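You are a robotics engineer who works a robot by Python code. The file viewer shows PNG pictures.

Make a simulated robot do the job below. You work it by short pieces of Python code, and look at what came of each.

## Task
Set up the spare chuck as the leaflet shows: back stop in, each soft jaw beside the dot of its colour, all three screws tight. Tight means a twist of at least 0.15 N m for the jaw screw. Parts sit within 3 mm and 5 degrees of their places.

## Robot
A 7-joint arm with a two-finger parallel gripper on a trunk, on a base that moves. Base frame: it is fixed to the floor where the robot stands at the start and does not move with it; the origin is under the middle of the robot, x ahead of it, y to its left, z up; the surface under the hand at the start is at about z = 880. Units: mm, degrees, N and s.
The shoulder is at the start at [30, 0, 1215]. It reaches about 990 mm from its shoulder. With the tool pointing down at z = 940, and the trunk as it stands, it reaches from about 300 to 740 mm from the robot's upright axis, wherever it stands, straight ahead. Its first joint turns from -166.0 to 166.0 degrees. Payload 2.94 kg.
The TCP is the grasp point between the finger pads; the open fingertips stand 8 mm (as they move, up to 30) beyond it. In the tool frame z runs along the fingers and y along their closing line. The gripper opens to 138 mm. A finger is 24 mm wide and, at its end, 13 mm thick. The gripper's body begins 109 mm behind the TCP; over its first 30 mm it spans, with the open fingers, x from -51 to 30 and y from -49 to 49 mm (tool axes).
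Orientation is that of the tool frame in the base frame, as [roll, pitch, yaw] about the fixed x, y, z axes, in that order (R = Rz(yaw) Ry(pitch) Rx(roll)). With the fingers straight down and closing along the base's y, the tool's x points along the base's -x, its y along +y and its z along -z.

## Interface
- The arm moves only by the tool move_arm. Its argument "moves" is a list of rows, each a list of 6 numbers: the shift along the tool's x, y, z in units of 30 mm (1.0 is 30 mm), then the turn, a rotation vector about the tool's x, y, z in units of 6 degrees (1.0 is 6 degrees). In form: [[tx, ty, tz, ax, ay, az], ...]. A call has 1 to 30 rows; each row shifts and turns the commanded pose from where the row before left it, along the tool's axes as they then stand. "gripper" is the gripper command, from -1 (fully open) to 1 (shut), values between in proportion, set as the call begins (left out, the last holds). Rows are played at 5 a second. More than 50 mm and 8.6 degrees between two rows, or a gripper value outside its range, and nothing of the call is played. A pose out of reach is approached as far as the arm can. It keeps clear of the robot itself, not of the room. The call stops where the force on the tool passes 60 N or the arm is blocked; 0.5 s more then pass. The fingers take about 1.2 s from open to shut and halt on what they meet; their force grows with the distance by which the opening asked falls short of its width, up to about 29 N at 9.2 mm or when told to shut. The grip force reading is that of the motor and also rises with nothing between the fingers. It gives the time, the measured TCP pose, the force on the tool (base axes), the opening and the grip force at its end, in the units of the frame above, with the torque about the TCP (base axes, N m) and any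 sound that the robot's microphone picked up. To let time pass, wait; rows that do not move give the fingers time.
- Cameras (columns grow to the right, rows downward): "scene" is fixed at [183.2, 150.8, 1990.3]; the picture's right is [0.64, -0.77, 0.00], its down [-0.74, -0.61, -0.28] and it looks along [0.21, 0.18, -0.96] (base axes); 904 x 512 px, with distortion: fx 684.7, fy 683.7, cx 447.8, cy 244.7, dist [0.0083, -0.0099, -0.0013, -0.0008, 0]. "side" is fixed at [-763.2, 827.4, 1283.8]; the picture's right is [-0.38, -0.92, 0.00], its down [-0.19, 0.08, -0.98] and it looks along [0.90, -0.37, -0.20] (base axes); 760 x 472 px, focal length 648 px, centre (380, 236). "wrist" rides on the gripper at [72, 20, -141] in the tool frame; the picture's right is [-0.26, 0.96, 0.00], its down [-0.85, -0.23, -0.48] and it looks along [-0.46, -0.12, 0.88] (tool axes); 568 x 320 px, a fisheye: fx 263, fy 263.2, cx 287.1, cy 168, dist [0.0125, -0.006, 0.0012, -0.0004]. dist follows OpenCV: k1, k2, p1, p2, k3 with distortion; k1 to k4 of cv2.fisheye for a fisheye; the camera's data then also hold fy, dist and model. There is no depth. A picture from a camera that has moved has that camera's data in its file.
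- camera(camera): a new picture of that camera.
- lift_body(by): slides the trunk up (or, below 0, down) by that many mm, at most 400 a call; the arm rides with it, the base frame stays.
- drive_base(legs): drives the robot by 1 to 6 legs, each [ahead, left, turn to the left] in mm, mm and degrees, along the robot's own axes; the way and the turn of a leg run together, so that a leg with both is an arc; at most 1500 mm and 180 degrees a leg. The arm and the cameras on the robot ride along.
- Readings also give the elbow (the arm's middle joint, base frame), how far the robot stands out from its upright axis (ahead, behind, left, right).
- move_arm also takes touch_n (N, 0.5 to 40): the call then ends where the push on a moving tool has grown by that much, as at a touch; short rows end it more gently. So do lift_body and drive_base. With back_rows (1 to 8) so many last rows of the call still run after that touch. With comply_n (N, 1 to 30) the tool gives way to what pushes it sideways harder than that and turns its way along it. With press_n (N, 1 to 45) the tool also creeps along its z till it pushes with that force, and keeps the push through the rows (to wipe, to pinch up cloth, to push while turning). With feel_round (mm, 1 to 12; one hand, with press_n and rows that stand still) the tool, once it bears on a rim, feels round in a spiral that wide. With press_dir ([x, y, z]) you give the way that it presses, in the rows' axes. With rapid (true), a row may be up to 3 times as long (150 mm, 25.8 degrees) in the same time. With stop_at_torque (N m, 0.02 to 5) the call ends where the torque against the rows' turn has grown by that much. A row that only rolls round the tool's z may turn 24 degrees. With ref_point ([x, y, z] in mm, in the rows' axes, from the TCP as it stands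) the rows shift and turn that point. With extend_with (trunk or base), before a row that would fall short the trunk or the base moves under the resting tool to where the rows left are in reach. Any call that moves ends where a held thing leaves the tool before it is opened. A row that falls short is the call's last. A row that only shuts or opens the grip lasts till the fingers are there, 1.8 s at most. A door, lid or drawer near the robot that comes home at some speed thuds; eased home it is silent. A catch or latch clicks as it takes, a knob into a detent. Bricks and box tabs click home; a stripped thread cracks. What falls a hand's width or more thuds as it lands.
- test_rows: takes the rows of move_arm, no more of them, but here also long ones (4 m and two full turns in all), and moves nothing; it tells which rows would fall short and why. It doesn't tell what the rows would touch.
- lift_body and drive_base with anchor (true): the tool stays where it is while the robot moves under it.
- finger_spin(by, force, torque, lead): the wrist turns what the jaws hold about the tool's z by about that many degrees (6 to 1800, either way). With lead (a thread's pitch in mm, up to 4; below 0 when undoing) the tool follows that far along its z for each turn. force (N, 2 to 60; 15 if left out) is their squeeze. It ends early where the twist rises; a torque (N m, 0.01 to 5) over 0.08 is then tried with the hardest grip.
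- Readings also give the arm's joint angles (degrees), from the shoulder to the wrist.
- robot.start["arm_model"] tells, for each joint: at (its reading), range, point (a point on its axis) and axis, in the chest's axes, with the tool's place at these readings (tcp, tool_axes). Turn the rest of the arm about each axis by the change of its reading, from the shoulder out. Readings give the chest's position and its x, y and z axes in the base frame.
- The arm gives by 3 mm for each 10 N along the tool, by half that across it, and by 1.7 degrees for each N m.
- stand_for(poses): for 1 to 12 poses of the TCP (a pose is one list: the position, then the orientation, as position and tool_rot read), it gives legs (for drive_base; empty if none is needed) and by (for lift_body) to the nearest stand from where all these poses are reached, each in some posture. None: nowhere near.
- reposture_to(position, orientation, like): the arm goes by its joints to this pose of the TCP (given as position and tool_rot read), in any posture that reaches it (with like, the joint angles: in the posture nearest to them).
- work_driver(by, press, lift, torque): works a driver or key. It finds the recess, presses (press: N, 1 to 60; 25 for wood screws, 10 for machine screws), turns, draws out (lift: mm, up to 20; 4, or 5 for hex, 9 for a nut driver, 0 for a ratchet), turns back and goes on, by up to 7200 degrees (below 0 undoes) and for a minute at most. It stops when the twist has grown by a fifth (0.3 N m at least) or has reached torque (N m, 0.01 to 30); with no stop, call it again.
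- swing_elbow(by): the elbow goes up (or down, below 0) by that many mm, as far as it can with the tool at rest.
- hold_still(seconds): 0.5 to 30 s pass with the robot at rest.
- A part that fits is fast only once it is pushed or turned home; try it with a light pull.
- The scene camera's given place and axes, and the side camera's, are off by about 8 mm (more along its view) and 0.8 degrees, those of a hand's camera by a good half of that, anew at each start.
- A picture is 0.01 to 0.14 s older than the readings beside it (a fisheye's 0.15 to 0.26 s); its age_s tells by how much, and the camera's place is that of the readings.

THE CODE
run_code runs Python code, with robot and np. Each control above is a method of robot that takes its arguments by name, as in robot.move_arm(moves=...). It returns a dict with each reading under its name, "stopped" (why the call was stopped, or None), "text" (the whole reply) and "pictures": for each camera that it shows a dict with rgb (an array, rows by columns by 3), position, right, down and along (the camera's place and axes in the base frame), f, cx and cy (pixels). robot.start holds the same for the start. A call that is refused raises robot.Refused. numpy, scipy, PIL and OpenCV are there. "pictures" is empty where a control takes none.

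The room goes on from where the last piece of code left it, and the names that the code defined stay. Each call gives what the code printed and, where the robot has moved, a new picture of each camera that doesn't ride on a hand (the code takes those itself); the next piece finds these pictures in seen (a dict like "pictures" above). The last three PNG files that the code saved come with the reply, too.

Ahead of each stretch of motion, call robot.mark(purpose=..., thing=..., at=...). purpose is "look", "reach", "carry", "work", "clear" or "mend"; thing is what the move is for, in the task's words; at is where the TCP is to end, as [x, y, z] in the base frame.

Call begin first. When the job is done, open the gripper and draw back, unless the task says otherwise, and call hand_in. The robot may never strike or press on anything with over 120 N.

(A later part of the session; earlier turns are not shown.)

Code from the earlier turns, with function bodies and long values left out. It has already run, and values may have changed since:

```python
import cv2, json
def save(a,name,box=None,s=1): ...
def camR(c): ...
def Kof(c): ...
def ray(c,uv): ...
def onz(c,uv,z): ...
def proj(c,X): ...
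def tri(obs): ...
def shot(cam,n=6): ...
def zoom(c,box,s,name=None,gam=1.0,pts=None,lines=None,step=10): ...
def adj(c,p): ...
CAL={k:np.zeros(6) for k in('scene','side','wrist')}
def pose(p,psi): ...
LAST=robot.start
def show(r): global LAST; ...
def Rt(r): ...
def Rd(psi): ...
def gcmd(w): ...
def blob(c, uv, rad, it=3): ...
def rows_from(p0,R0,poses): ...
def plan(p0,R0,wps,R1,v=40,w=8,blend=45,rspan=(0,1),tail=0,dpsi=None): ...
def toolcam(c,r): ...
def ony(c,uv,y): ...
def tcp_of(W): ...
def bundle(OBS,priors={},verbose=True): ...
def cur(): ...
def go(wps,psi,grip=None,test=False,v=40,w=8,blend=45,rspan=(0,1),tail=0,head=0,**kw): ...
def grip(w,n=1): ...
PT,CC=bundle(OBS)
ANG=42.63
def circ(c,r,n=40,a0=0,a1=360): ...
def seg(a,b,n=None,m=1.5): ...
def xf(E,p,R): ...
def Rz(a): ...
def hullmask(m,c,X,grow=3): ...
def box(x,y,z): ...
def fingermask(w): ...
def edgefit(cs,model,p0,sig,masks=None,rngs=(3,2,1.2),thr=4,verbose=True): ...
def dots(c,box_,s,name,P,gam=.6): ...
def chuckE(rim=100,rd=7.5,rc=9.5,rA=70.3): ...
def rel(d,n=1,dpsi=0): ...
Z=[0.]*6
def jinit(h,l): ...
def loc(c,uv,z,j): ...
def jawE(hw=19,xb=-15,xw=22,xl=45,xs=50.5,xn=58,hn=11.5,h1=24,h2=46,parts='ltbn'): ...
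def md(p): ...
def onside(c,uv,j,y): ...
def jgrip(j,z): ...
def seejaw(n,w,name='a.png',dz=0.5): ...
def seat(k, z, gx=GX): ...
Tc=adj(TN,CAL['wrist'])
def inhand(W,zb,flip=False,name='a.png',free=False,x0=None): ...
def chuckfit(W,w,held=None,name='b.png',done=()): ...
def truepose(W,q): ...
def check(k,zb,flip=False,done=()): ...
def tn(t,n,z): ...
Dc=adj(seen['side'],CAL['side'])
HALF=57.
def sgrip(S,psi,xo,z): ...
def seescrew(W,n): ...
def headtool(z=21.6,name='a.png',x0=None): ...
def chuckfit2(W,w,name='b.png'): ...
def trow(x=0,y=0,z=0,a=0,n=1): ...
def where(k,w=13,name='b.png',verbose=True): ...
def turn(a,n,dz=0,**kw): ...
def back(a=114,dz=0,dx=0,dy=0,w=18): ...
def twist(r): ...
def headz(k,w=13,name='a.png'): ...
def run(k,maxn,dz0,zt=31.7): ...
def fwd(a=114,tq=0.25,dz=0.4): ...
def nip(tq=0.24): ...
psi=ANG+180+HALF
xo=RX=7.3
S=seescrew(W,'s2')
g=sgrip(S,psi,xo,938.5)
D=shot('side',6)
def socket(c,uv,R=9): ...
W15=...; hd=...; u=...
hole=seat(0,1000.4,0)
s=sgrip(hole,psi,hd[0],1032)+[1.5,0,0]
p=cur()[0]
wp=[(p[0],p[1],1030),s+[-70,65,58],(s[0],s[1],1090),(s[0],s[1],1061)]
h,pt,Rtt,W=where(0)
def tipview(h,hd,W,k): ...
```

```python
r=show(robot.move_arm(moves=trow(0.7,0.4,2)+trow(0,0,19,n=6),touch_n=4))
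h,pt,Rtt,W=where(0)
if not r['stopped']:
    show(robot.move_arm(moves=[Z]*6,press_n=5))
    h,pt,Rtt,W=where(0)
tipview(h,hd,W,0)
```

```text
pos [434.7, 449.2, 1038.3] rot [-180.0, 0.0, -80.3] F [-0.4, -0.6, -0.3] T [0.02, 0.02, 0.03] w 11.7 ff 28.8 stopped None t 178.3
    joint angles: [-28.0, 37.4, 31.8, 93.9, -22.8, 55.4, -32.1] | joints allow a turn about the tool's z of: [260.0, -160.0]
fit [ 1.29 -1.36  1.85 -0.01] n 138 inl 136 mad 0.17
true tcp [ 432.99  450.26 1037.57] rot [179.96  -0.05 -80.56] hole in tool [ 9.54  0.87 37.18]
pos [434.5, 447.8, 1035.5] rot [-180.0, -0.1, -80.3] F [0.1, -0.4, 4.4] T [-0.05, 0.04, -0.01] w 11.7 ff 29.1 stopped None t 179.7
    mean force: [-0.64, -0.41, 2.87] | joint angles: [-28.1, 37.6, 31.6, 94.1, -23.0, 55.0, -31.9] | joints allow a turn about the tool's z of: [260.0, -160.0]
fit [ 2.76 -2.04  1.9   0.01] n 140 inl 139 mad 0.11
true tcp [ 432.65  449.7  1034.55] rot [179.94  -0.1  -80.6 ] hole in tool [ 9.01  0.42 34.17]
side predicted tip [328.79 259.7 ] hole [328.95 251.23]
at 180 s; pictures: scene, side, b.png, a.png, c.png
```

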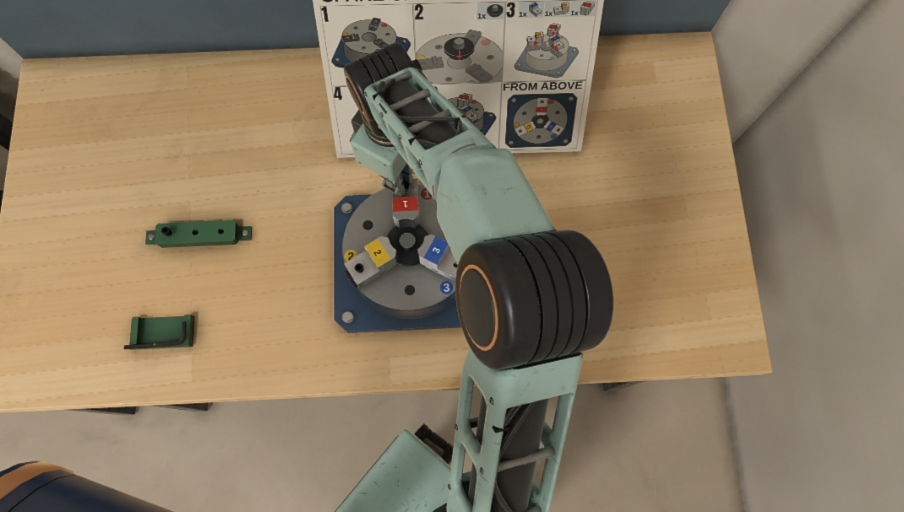

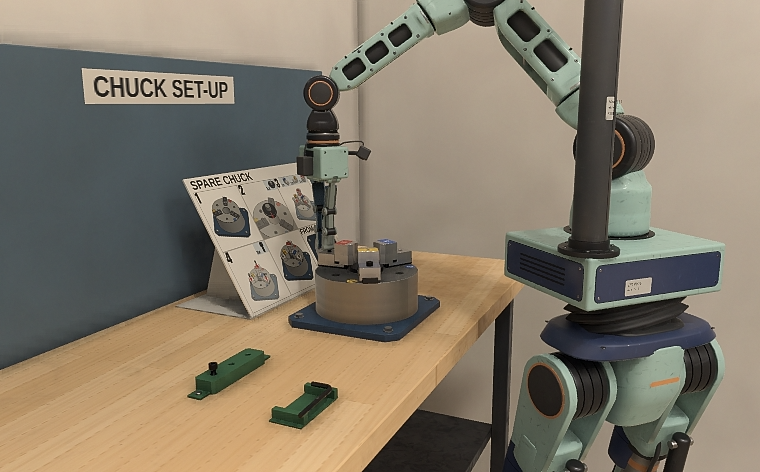

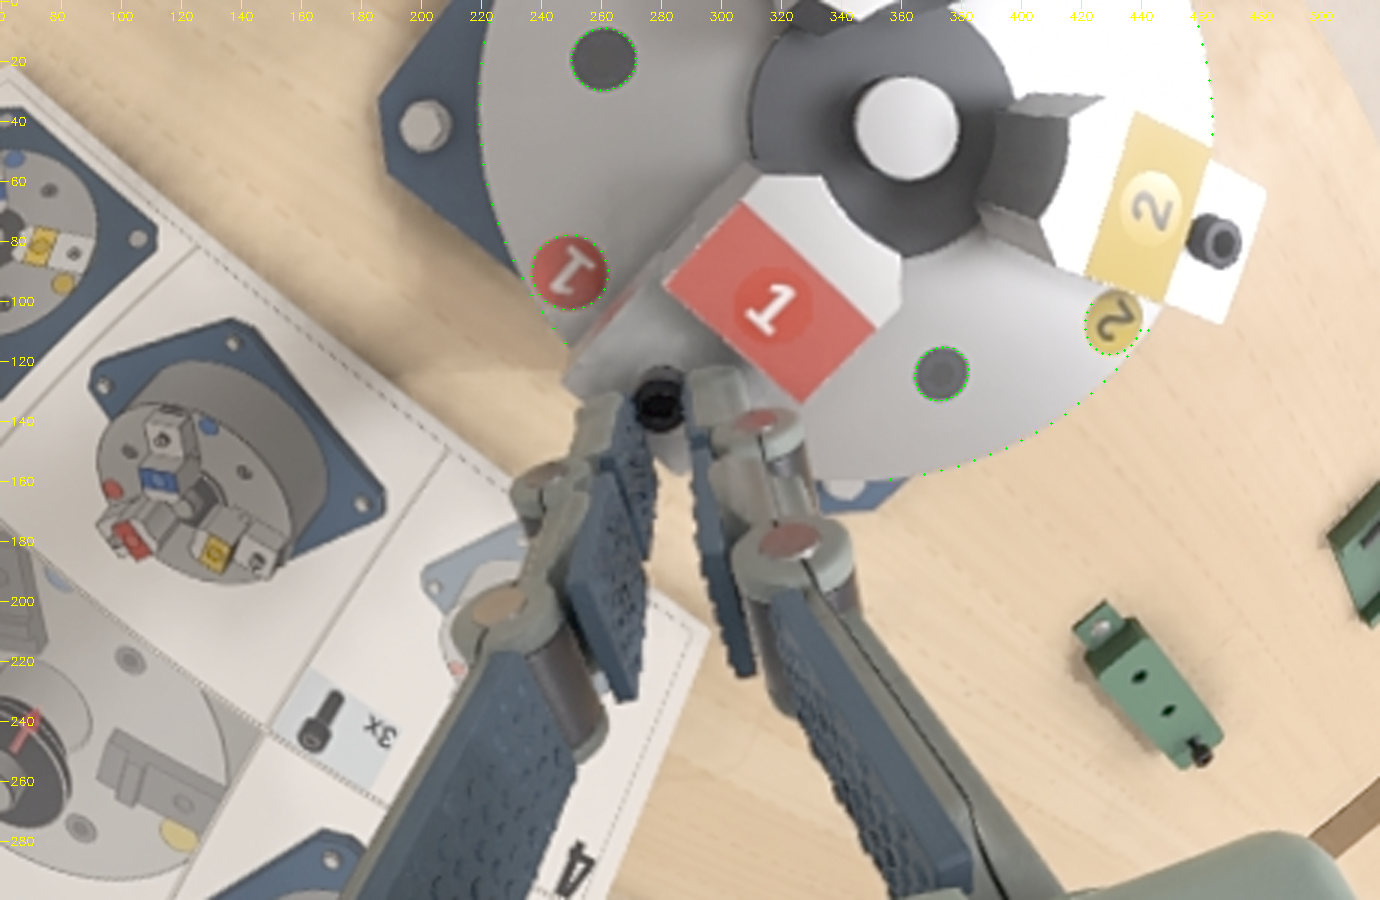

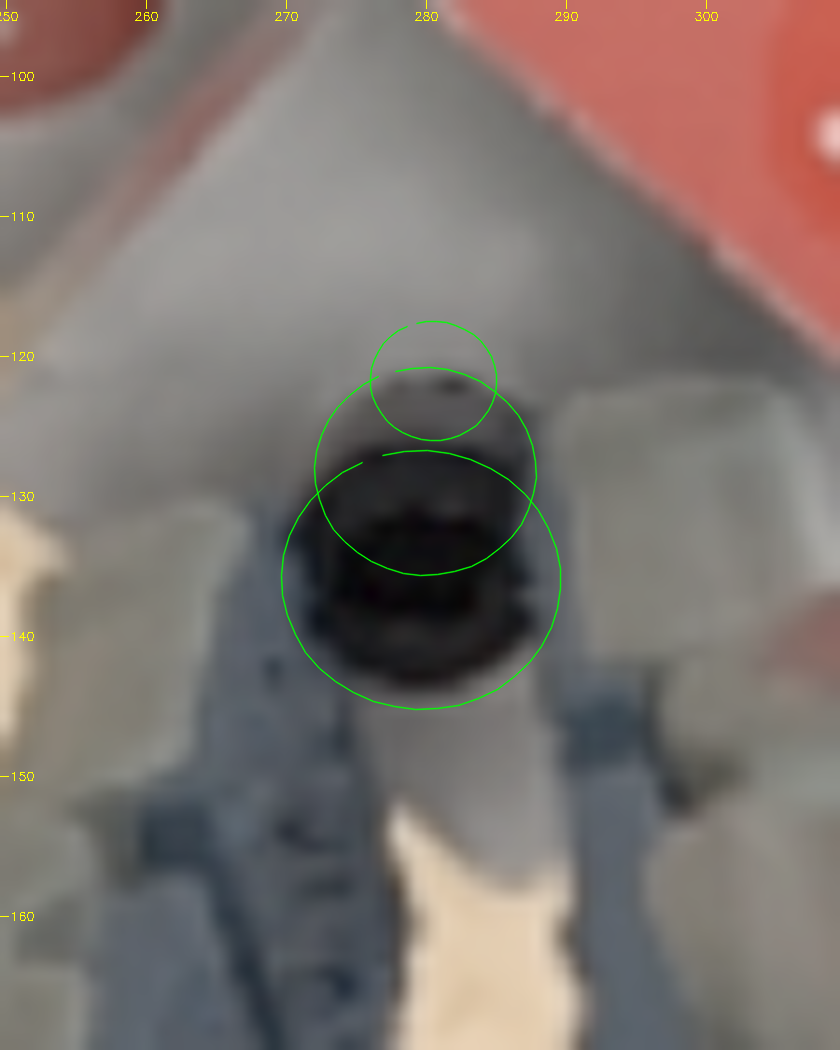

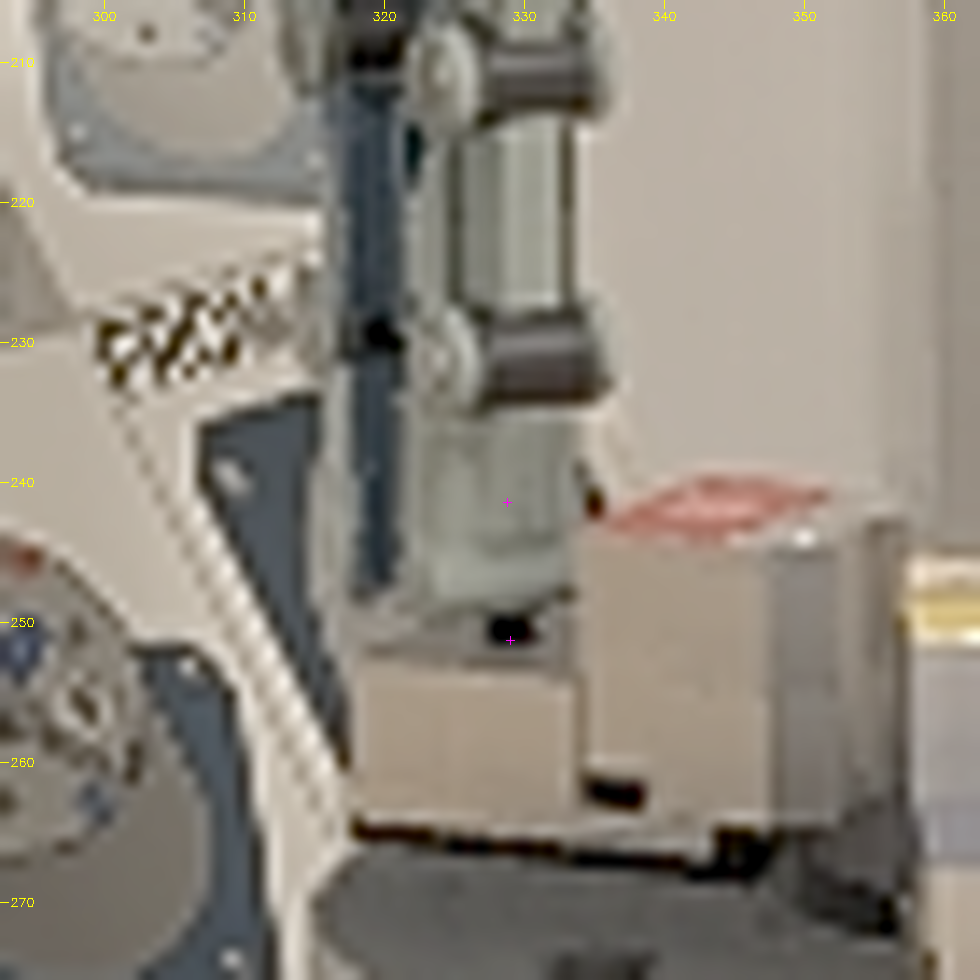

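```python
robot.mark(purpose='work',thing='second jaw screw',at=pt.round(1).tolist())
import io,contextlib
def quiet(f,*a,**k):
    with contextlib.redirect_stdout(io.StringIO()): return f(*a,**k)
def headz(k,w=13,name='a.png'):
    h,pt,Rtt,W=quiet(where,k,w)
    T=dict(Tc);T['rgb']=W['rgb']
    q,P=edgefit(T,lambda p:circ((h[0],p[1],p[0]),6.5,14,165,235),[h[2]-9.5,h[1]],[4,.3],None,rngs=(4,2,1.2),verbose=False)
    dots(T,(250,105,320,180),12,name,P[0],.5)
    print('    hole in tool',h,'head top over step',round(h[2]-q[0],2));return h,pt
def brief(r,tag): print(tag,r['position'],r['tool_rot'],'F',r['ft_force'],'twist',round(twist(r),3),'w',r['gripper_width'],r['stopped'] or '',[l for l in r['text'].split('\n') if 'sound' in l or 'heard' in l])
def run(k,maxn,dz0,zt=31.6,dx0=0):
    dz=dz0;dx=dx0
    for i in range(maxn):
        r=quiet(back,dz=dz,dx=dx);brief(r,'back')
        if r['stopped'] or np.linalg.norm(r['ft_force'])>4: print('HALT back');return False,0
        r=quiet(fwd);brief(r,'fwd ')
        h,pt=headz(k)
        ok=abs(h[0]-RX)<2 and abs(h[1])<1.5
        dz=float(np.clip(0.6*(h[2]-zt),-0.8,1.0)) if ok else 0;dx=float(np.clip(0.5*(h[0]-RX),-.5,.5)) if ok else 0
        if r['stopped']: return True,dz
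        if twist(r)>0.11 or np.linalg.norm(r['ft_force'])>10 or not ok: print('HALT fwd');return False,dz
    return False,dz
headz(0)
RX=8.7
r=quiet(fwd);brief(r,'fwd ');h,pt=headz(0)
assert not r['stopped']
RX=7.6
done,dz=run(0,3,0.3,dx0=1.1)
```

```text
hole in tool [ 9.02  0.42 34.15] head top over step 12.13
fwd  [443.6, 438.5, 1034.4] [179.7, -0.4, 166.1] F [-1.8, 0.6, 5.1] twist 0.011 w 11.7  []
    hole in tool [ 8.96  0.15 33.79] head top over step 11.48
back [434.4, 447.4, 1032.6] [179.7, -0.1, -80.0] F [-0.4, -0.4, -1.0] twist 0.023 w 17.6  []
fwd  [442.8, 439.0, 1032.1] [-180.0, -0.4, 165.9] F [-0.5, 1.8, 0.5] twist 0.003 w 13.1  []
    hole in tool [ 8.13  0.32 31.14] head top over step 11.74
back [434.4, 447.5, 1033.3] [179.8, 0.0, -80.2] F [0.2, -0.3, 0.4] twist -0.001 w 17.5  []
fwd  [444.0, 436.8, 1032.7] [179.9, -0.2, 165.6] F [1.3, -0.5, -1.0] twist 0.029 w 12.9  []
    hole in tool [ 8.62  0.24 31.7 ] head top over step 11.45
back [433.5, 448.1, 1033.0] [179.6, -0.1, -80.2] F [0.0, -0.6, -0.1] twist 0.001 w 17.5  []
fwd  [443.5, 438.1, 1032.4] [179.8, -0.4, 165.8] F [2.4, 0.4, 0.2] twist -0.012 w 13.3  []
    hole in tool [ 8.78  0.11 31.69] head top over step 10.18
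at 206 s; pictures: scene, side, b.png, a.png
```

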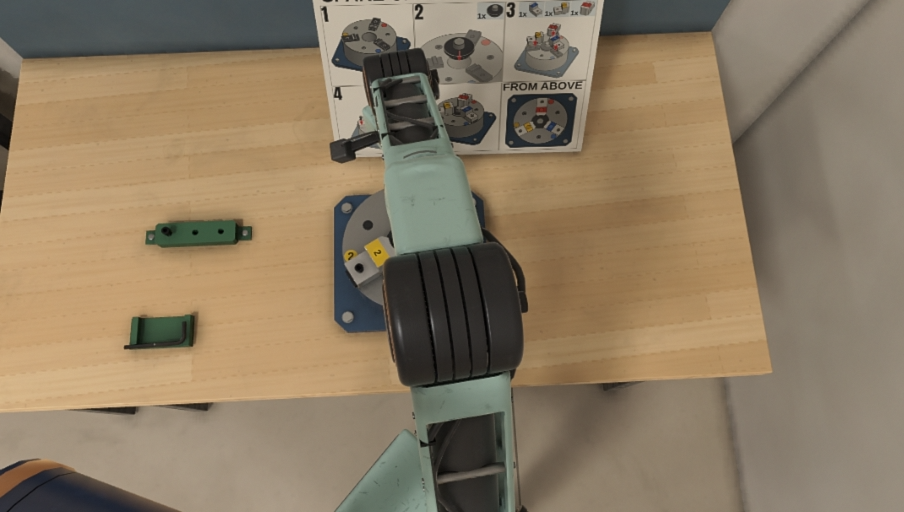

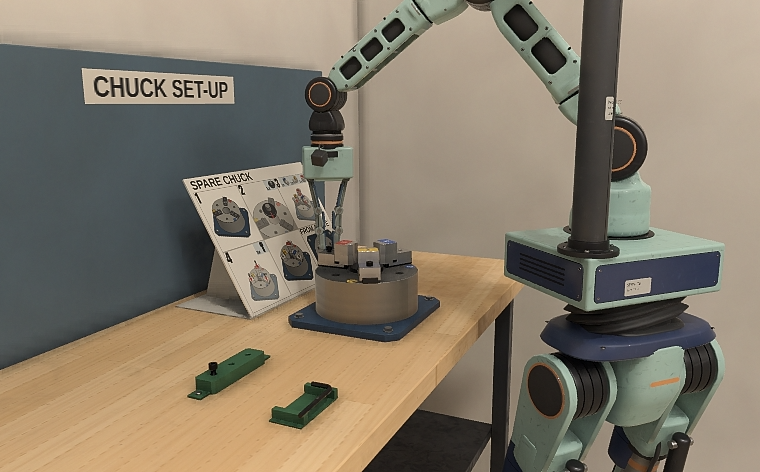

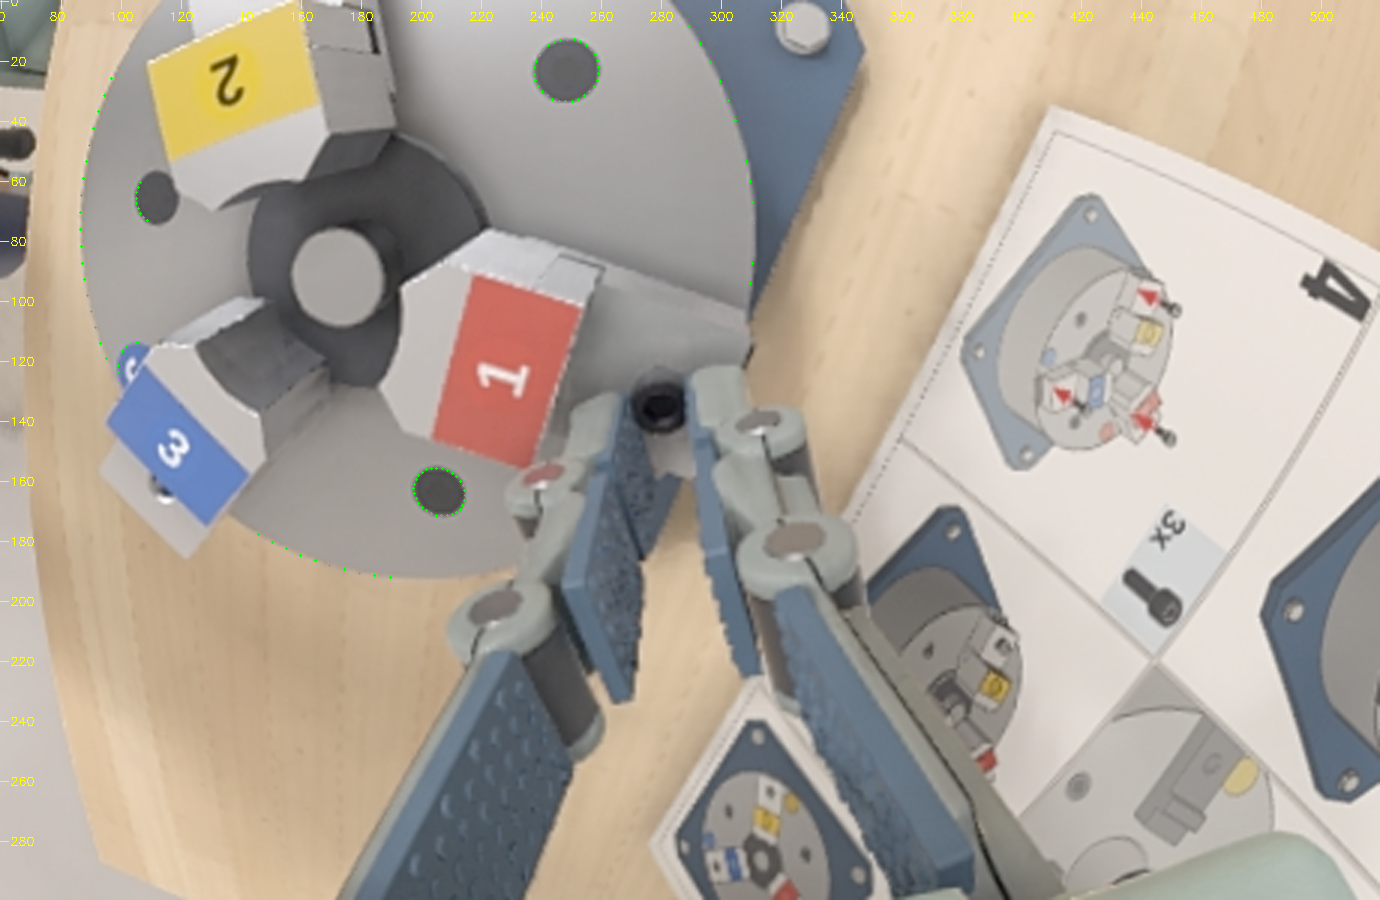

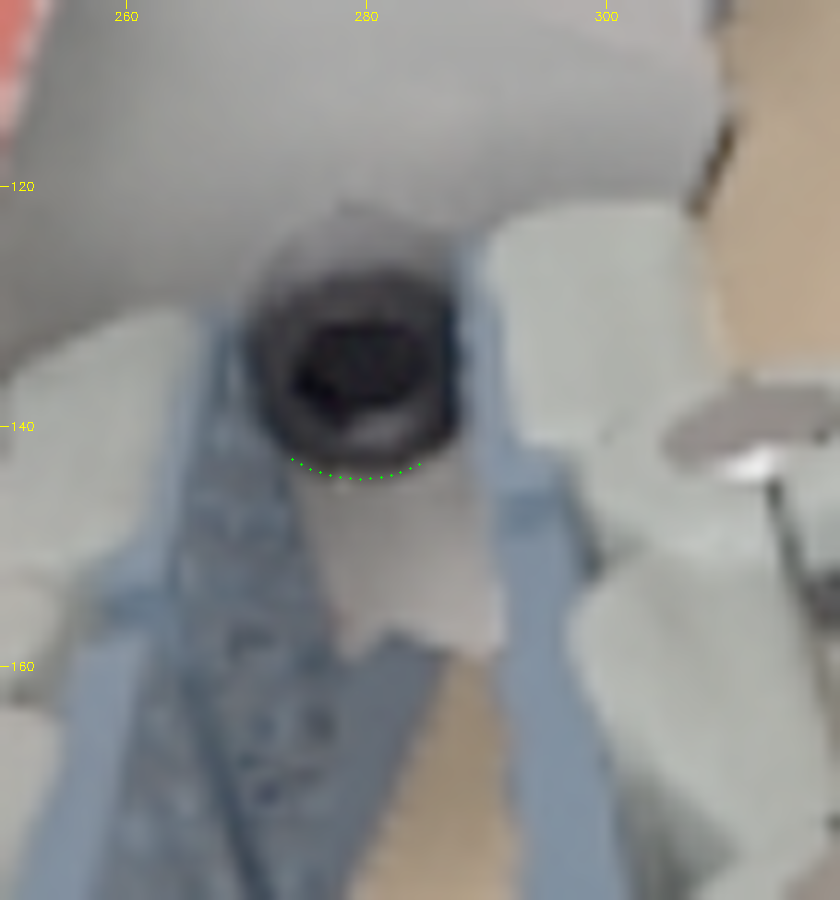

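```python
def back(a=114,dz=0,dx=0,dy=0,w=18):
    n=int(np.ceil(abs(a)/8.5));rows=[list(r) for r in trow(a=-a,n=n)]
    rows[0][2]=dz/30;rows[-2][:2]=[dx/30,dy/30]
    return show(robot.move_arm(moves=[Z]+rows,ref_point=[RX,0.1,0],gripper=gcmd(w)))
done,dz=run(0,11,dz,dx0=0.8)
if done: nip();h,pt=headz(0)
```

```text
back [433.6, 446.7, 1033.6] [-179.9, 0.1, -80.0] F [0.1, 0.1, -0.2] twist -0.001 w 18.1  []
fwd  [442.6, 438.9, 1032.1] [179.8, -0.2, 165.6] F [0.0, 2.7, 0.1] twist 0.04 w 12.9  []
    hole in tool [ 7.21  0.18 31.21] head top over step 9.47
back [433.4, 446.9, 1033.2] [179.7, 0.1, -80.0] F [0.5, 0.8, -1.0] twist -0.005 w 18.6  []
fwd  [442.9, 439.1, 1032.0] [179.8, -0.3, 165.6] F [0.3, 3.6, 0.5] twist -0.023 w 13.1  []
    hole in tool [ 7.79  0.33 31.63] head top over step 10.43
back [433.4, 447.3, 1033.4] [179.5, 0.0, -80.2] F [0.3, -0.7, -0.3] twist -0.012 w 17.9  []
fwd  [443.7, 437.9, 1033.1] [180.0, -0.3, 165.6] F [-0.5, 3.2, 0.2] twist -0.007 w 11.6  []
    hole in tool [ 7.56  0.33 32.05] head top over step 10.02
back [434.2, 447.9, 1033.0] [179.9, 0.1, -79.8] F [0.4, 0.2, -0.4] twist 0.027 w 17.6  []
fwd  [442.4, 437.5, 1032.0] [179.6, -0.5, 165.9] F [-0.9, 1.2, -1.1] twist -0.013 w 11.8  []
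    hole in tool [ 7.64  0.19 31.29] head top over step 9.21
back [434.8, 446.9, 1033.1] [179.6, 0.0, -80.0] F [0.0, -0.8, 0.1] twist 0.021 w 17.5  []
fwd  [441.6, 438.5, 1031.4] [179.8, -0.2, 165.7] F [0.1, 2.8, -0.1] twist -0.019 w 11.7  []
    hole in tool [ 7.36  0.18 30.76] head top over step 8.08
back [433.8, 447.4, 1032.7] [179.9, 0.3, -80.1] F [0.7, 0.4, 0.4] twist 0.004 w 17.7  []
fwd  [443.4, 439.7, 1032.7] [179.8, -0.4, 165.7] F [0.4, 3.9, -0.1] twist 0.01 w 11.2  []
    hole in tool [ 7.66  0.28 31.69] head top over step 8.34
back [435.8, 446.0, 1032.7] [179.6, 0.0, -80.1] F [0.3, 0.2, -0.3] twist -0.022 w 17.4  []
fwd  [442.9, 437.0, 1032.6] [179.8, -0.2, 165.5] F [1.7, 3.2, 1.0] twist 0.027 w 12.0  []
    hole in tool [ 7.91  0.28 31.4 ] head top over step 7.71
back [435.2, 446.6, 1034.0] [179.9, 0.1, -80.2] F [-0.6, 0.0, 0.2] twist -0.006 w 17.5  []
fwd  [440.6, 439.6, 1033.3] [179.6, -0.3, 165.5] F [-0.3, 2.0, -0.4] twist 0.014 w 11.6  []
    hole in tool [ 7.41  0.25 31.6 ] head top over step 7.29
back [433.9, 446.6, 1033.1] [179.7, 0.1, -80.0] F [0.3, 0.2, -0.1] twist -0.012 w 17.5  []
fwd  [440.4, 442.7, 1032.2] [179.7, -0.2, -160.1] F [-0.2, -0.8, -0.7] twist 0.105 w 11.9 stopped in row 12: the torque grew by the amount asked; the commanded pose is now the measured one []
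    hole in tool [ 6.98  0.24 31.1 ] head top over step 7.45
pos [441.4, 441.2, 1032.8] rot [179.8, -0.2, -171.7] F [0.6, -0.5, 0.4] T [-0.02, 0.02, 0.15] w 12.8 ff 28.0 stopped None t 275.3
    joint angles: [-42.5, 34.1, 9.4, 94.4, -6.3, 52.0, 45.7] | joints allow a turn about the tool's z of: [170.0, -260.0]
    turned 11.6 twist 0.146
    hole in tool [ 7.23  0.34 31.25] head top over step 7.24
at 275 s; pictures: scene, side, b.png, a.png
```

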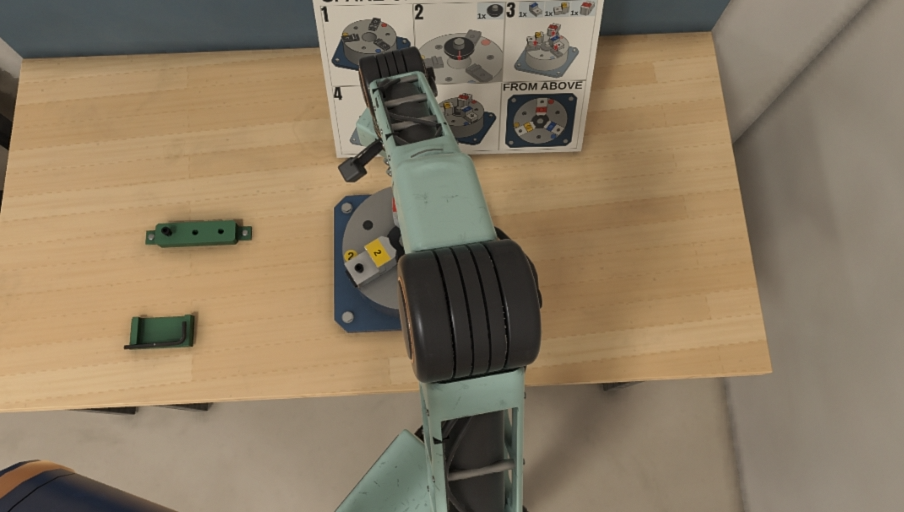

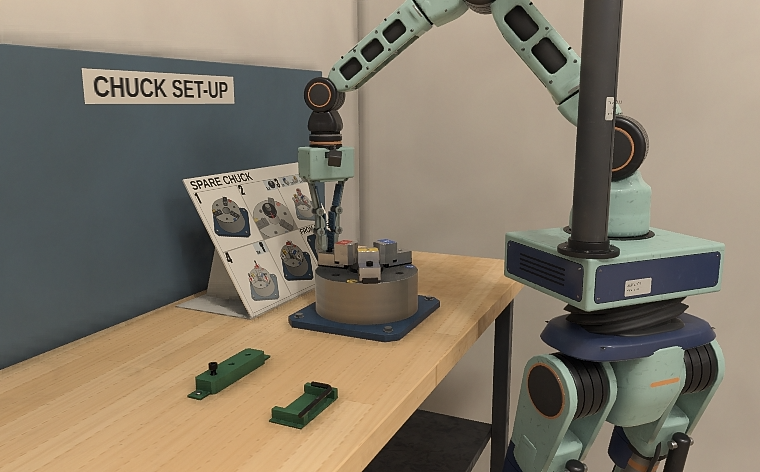

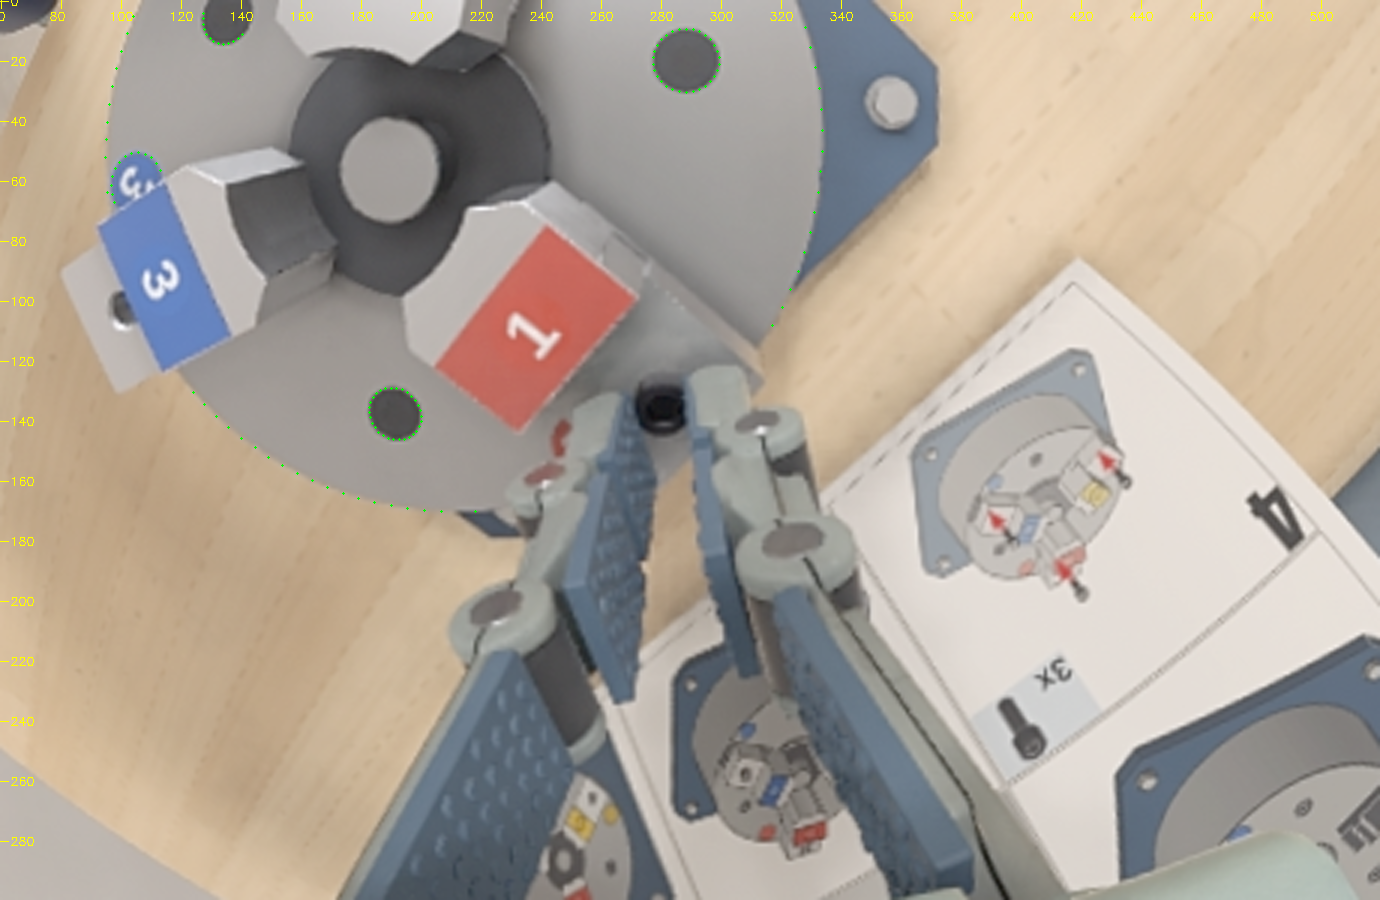

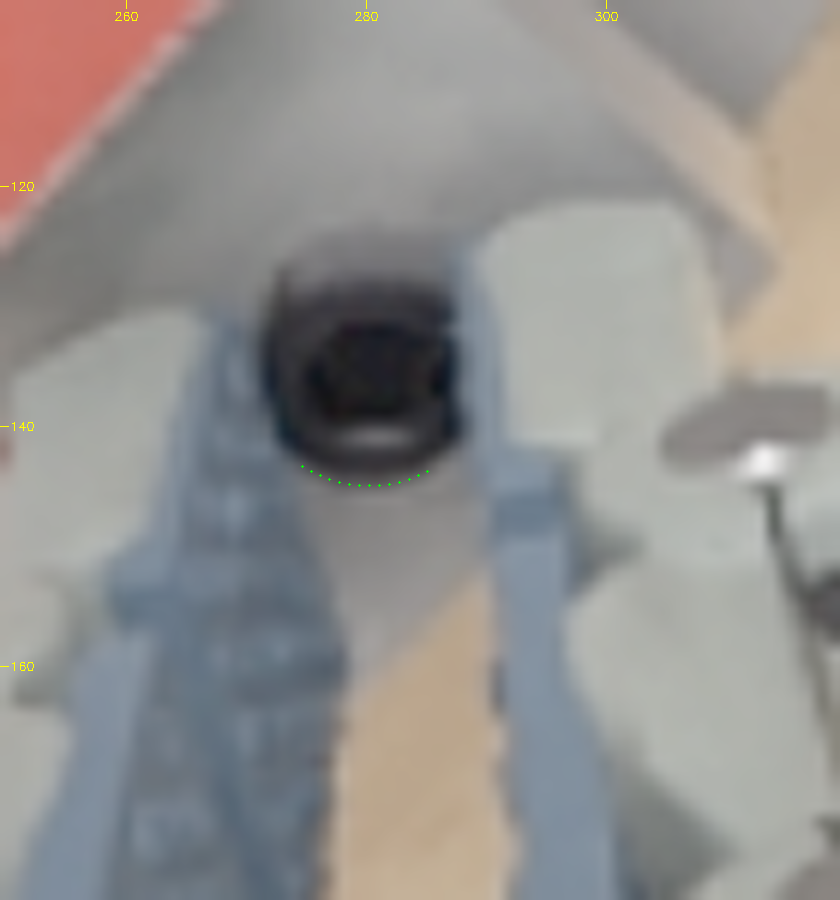

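```python
tw=[twist(robot.hold_still(seconds=0.5)) for i in range(3)];print(tw)
b0=float(np.mean(tw))
nip(max(0.1,0.25-b0));h,pt=headz(0)
```

```text
[0.10904614930296988, 0.06539047822539726, 0.08625153038846253]
pos [441.3, 439.3, 1032.0] rot [179.6, -0.2, 176.3] F [-0.9, 2.0, -0.4] T [0.03, 0.0, 0.11] w 13.0 ff 29.1 stopped None t 279.2
    joint angles: [-44.4, 33.7, 6.6, 94.9, -4.3, 51.5, 56.2] | joints allow a turn about the tool's z of: [160.0, -270.0]
    turned 12.0 twist 0.125
    hole in tool [ 7.14  0.29 31.56] head top over step 7.45
at 279 s; pictures: scene, side, b.png, a.png
```

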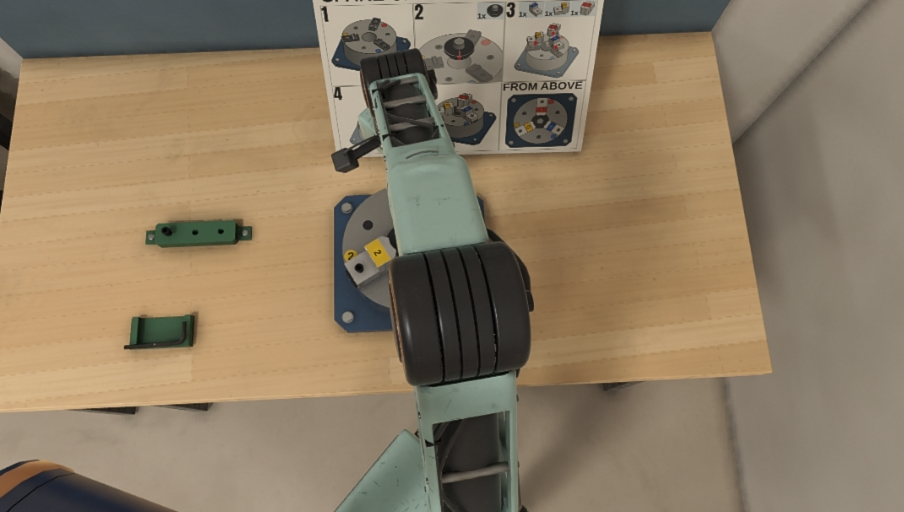

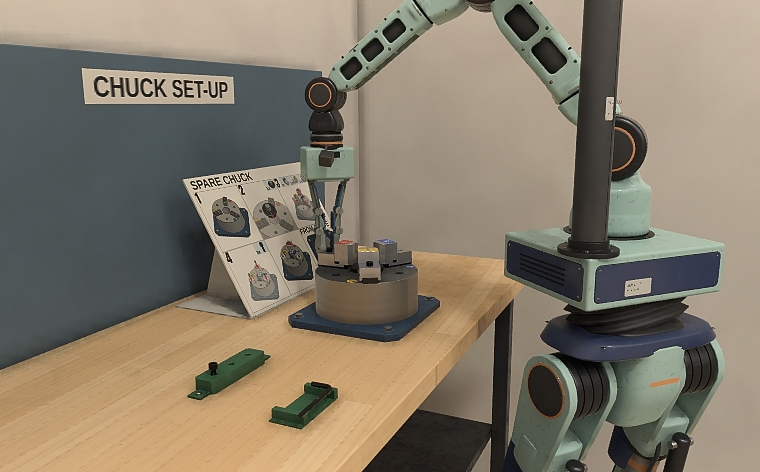

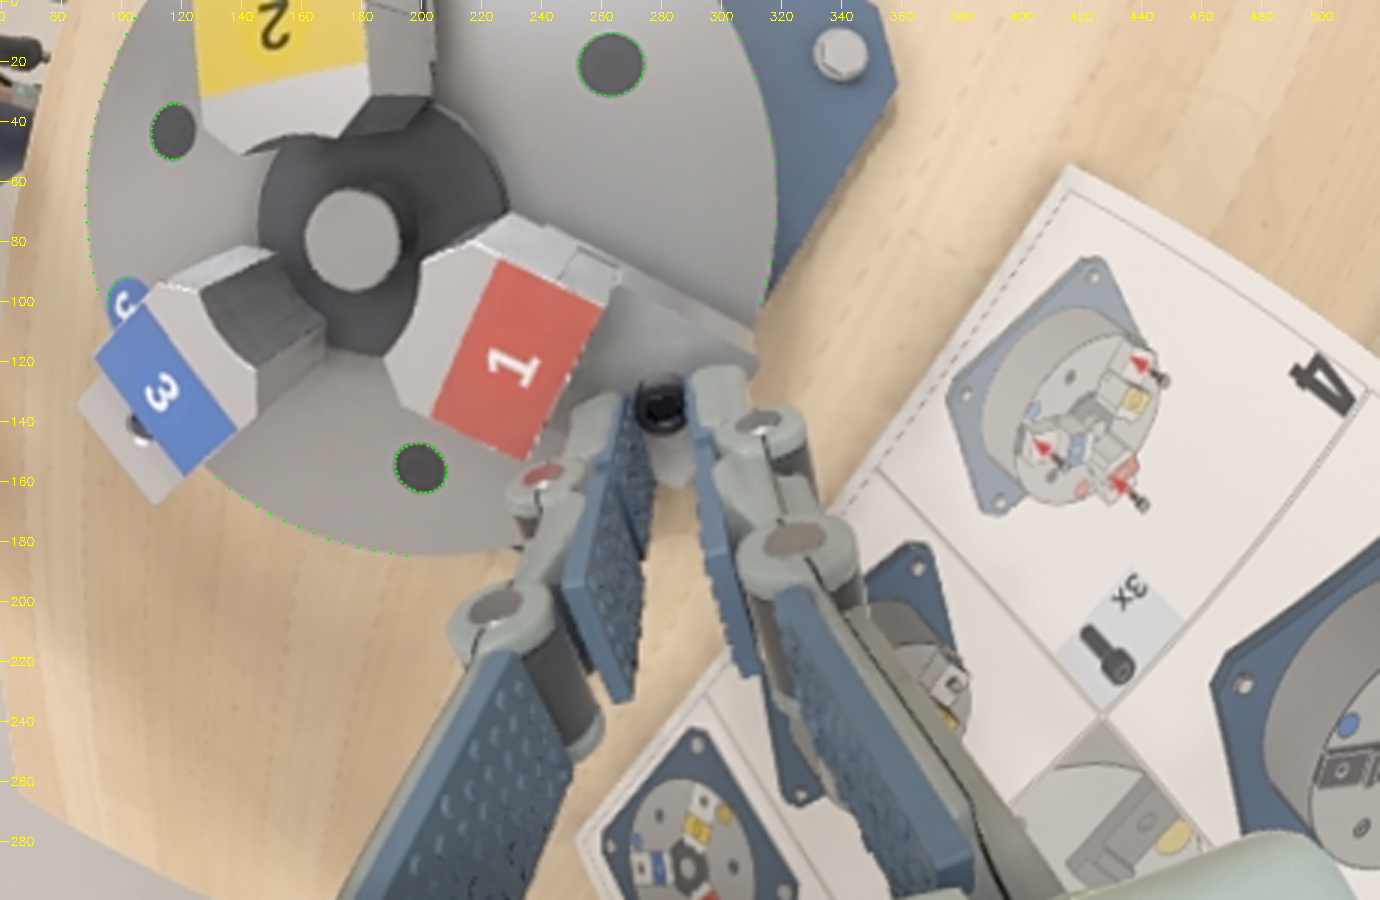

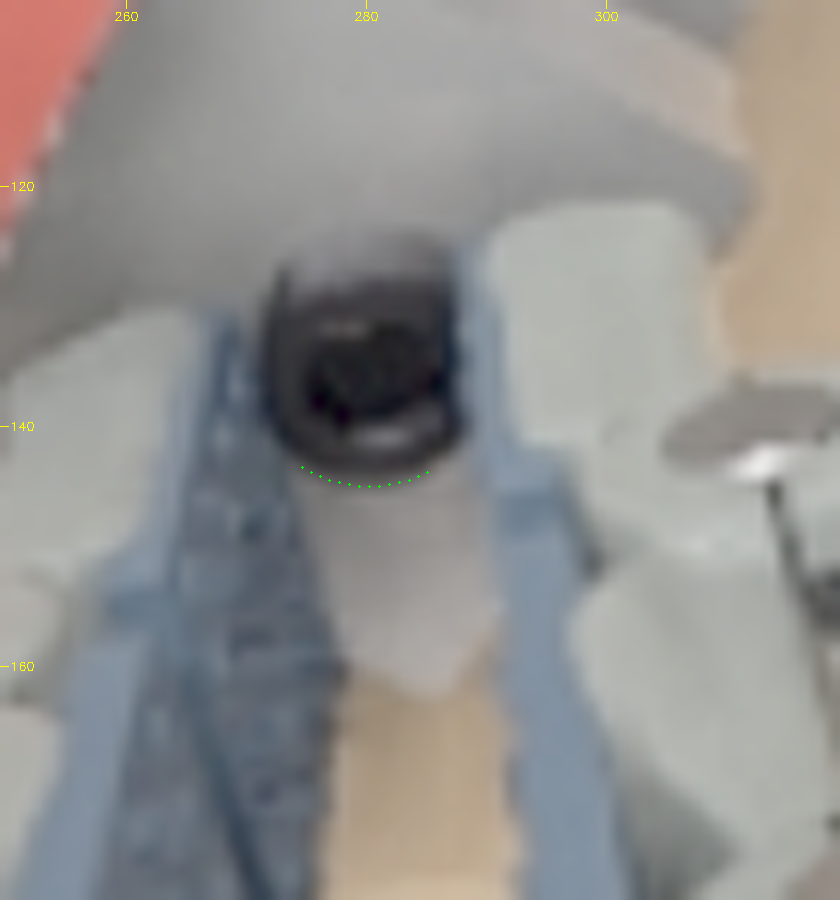

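```python
r=quiet(back,a=34,dz=0.3,dx=0.5);brief(r,'back')
grip(0)
h,pt=headz(0,name='c.png')
nip(0.22);h,pt=headz(0)
```

```text
back [440.6, 443.9, 1031.0] [179.8, -0.1, -150.0] F [0.3, -0.6, -0.5] twist 0.005 w 18.6  []
pos [441.0, 443.4, 1030.8] rot [179.8, -0.2, -150.2] F [0.0, -0.7, -0.1] T [-0.01, 0.01, -0.07] w 12.0 ff 29.0 stopped None t 281.5
    mean force: [0.13, -0.5, -0.08] | joint angles: [-39.3, 34.7, 14.3, 94.2, -9.9, 52.3, 27.1] | joints allow a turn about the tool's z of: [190.0, -230.0]
    hole in tool [ 7.    0.33 30.85] head top over step 7.31
pos [441.9, 443.5, 1031.7] rot [179.7, -0.1, -160.1] F [-0.2, -0.6, 0.9] T [-0.02, -0.07, 0.02] w 11.5 ff 28.7 stopped stopped in row 8: the torque grew by the amount asked; the commanded pose is now the measured one t 284.0
    joint angles: [-40.9, 34.5, 11.9, 94.3, -8.2, 52.1, 35.8] | joints allow a turn about the tool's z of: [180.0, -240.0] | stopped in row 8: the torque grew by the amount asked; the commanded pose is now the measured one
    turned 9.9 twist 0.016
    hole in tool [ 7.46  0.29 30.75] head top over step 7.29
at 284 s; pictures: scene, side, c.png, b.png, a.png
```

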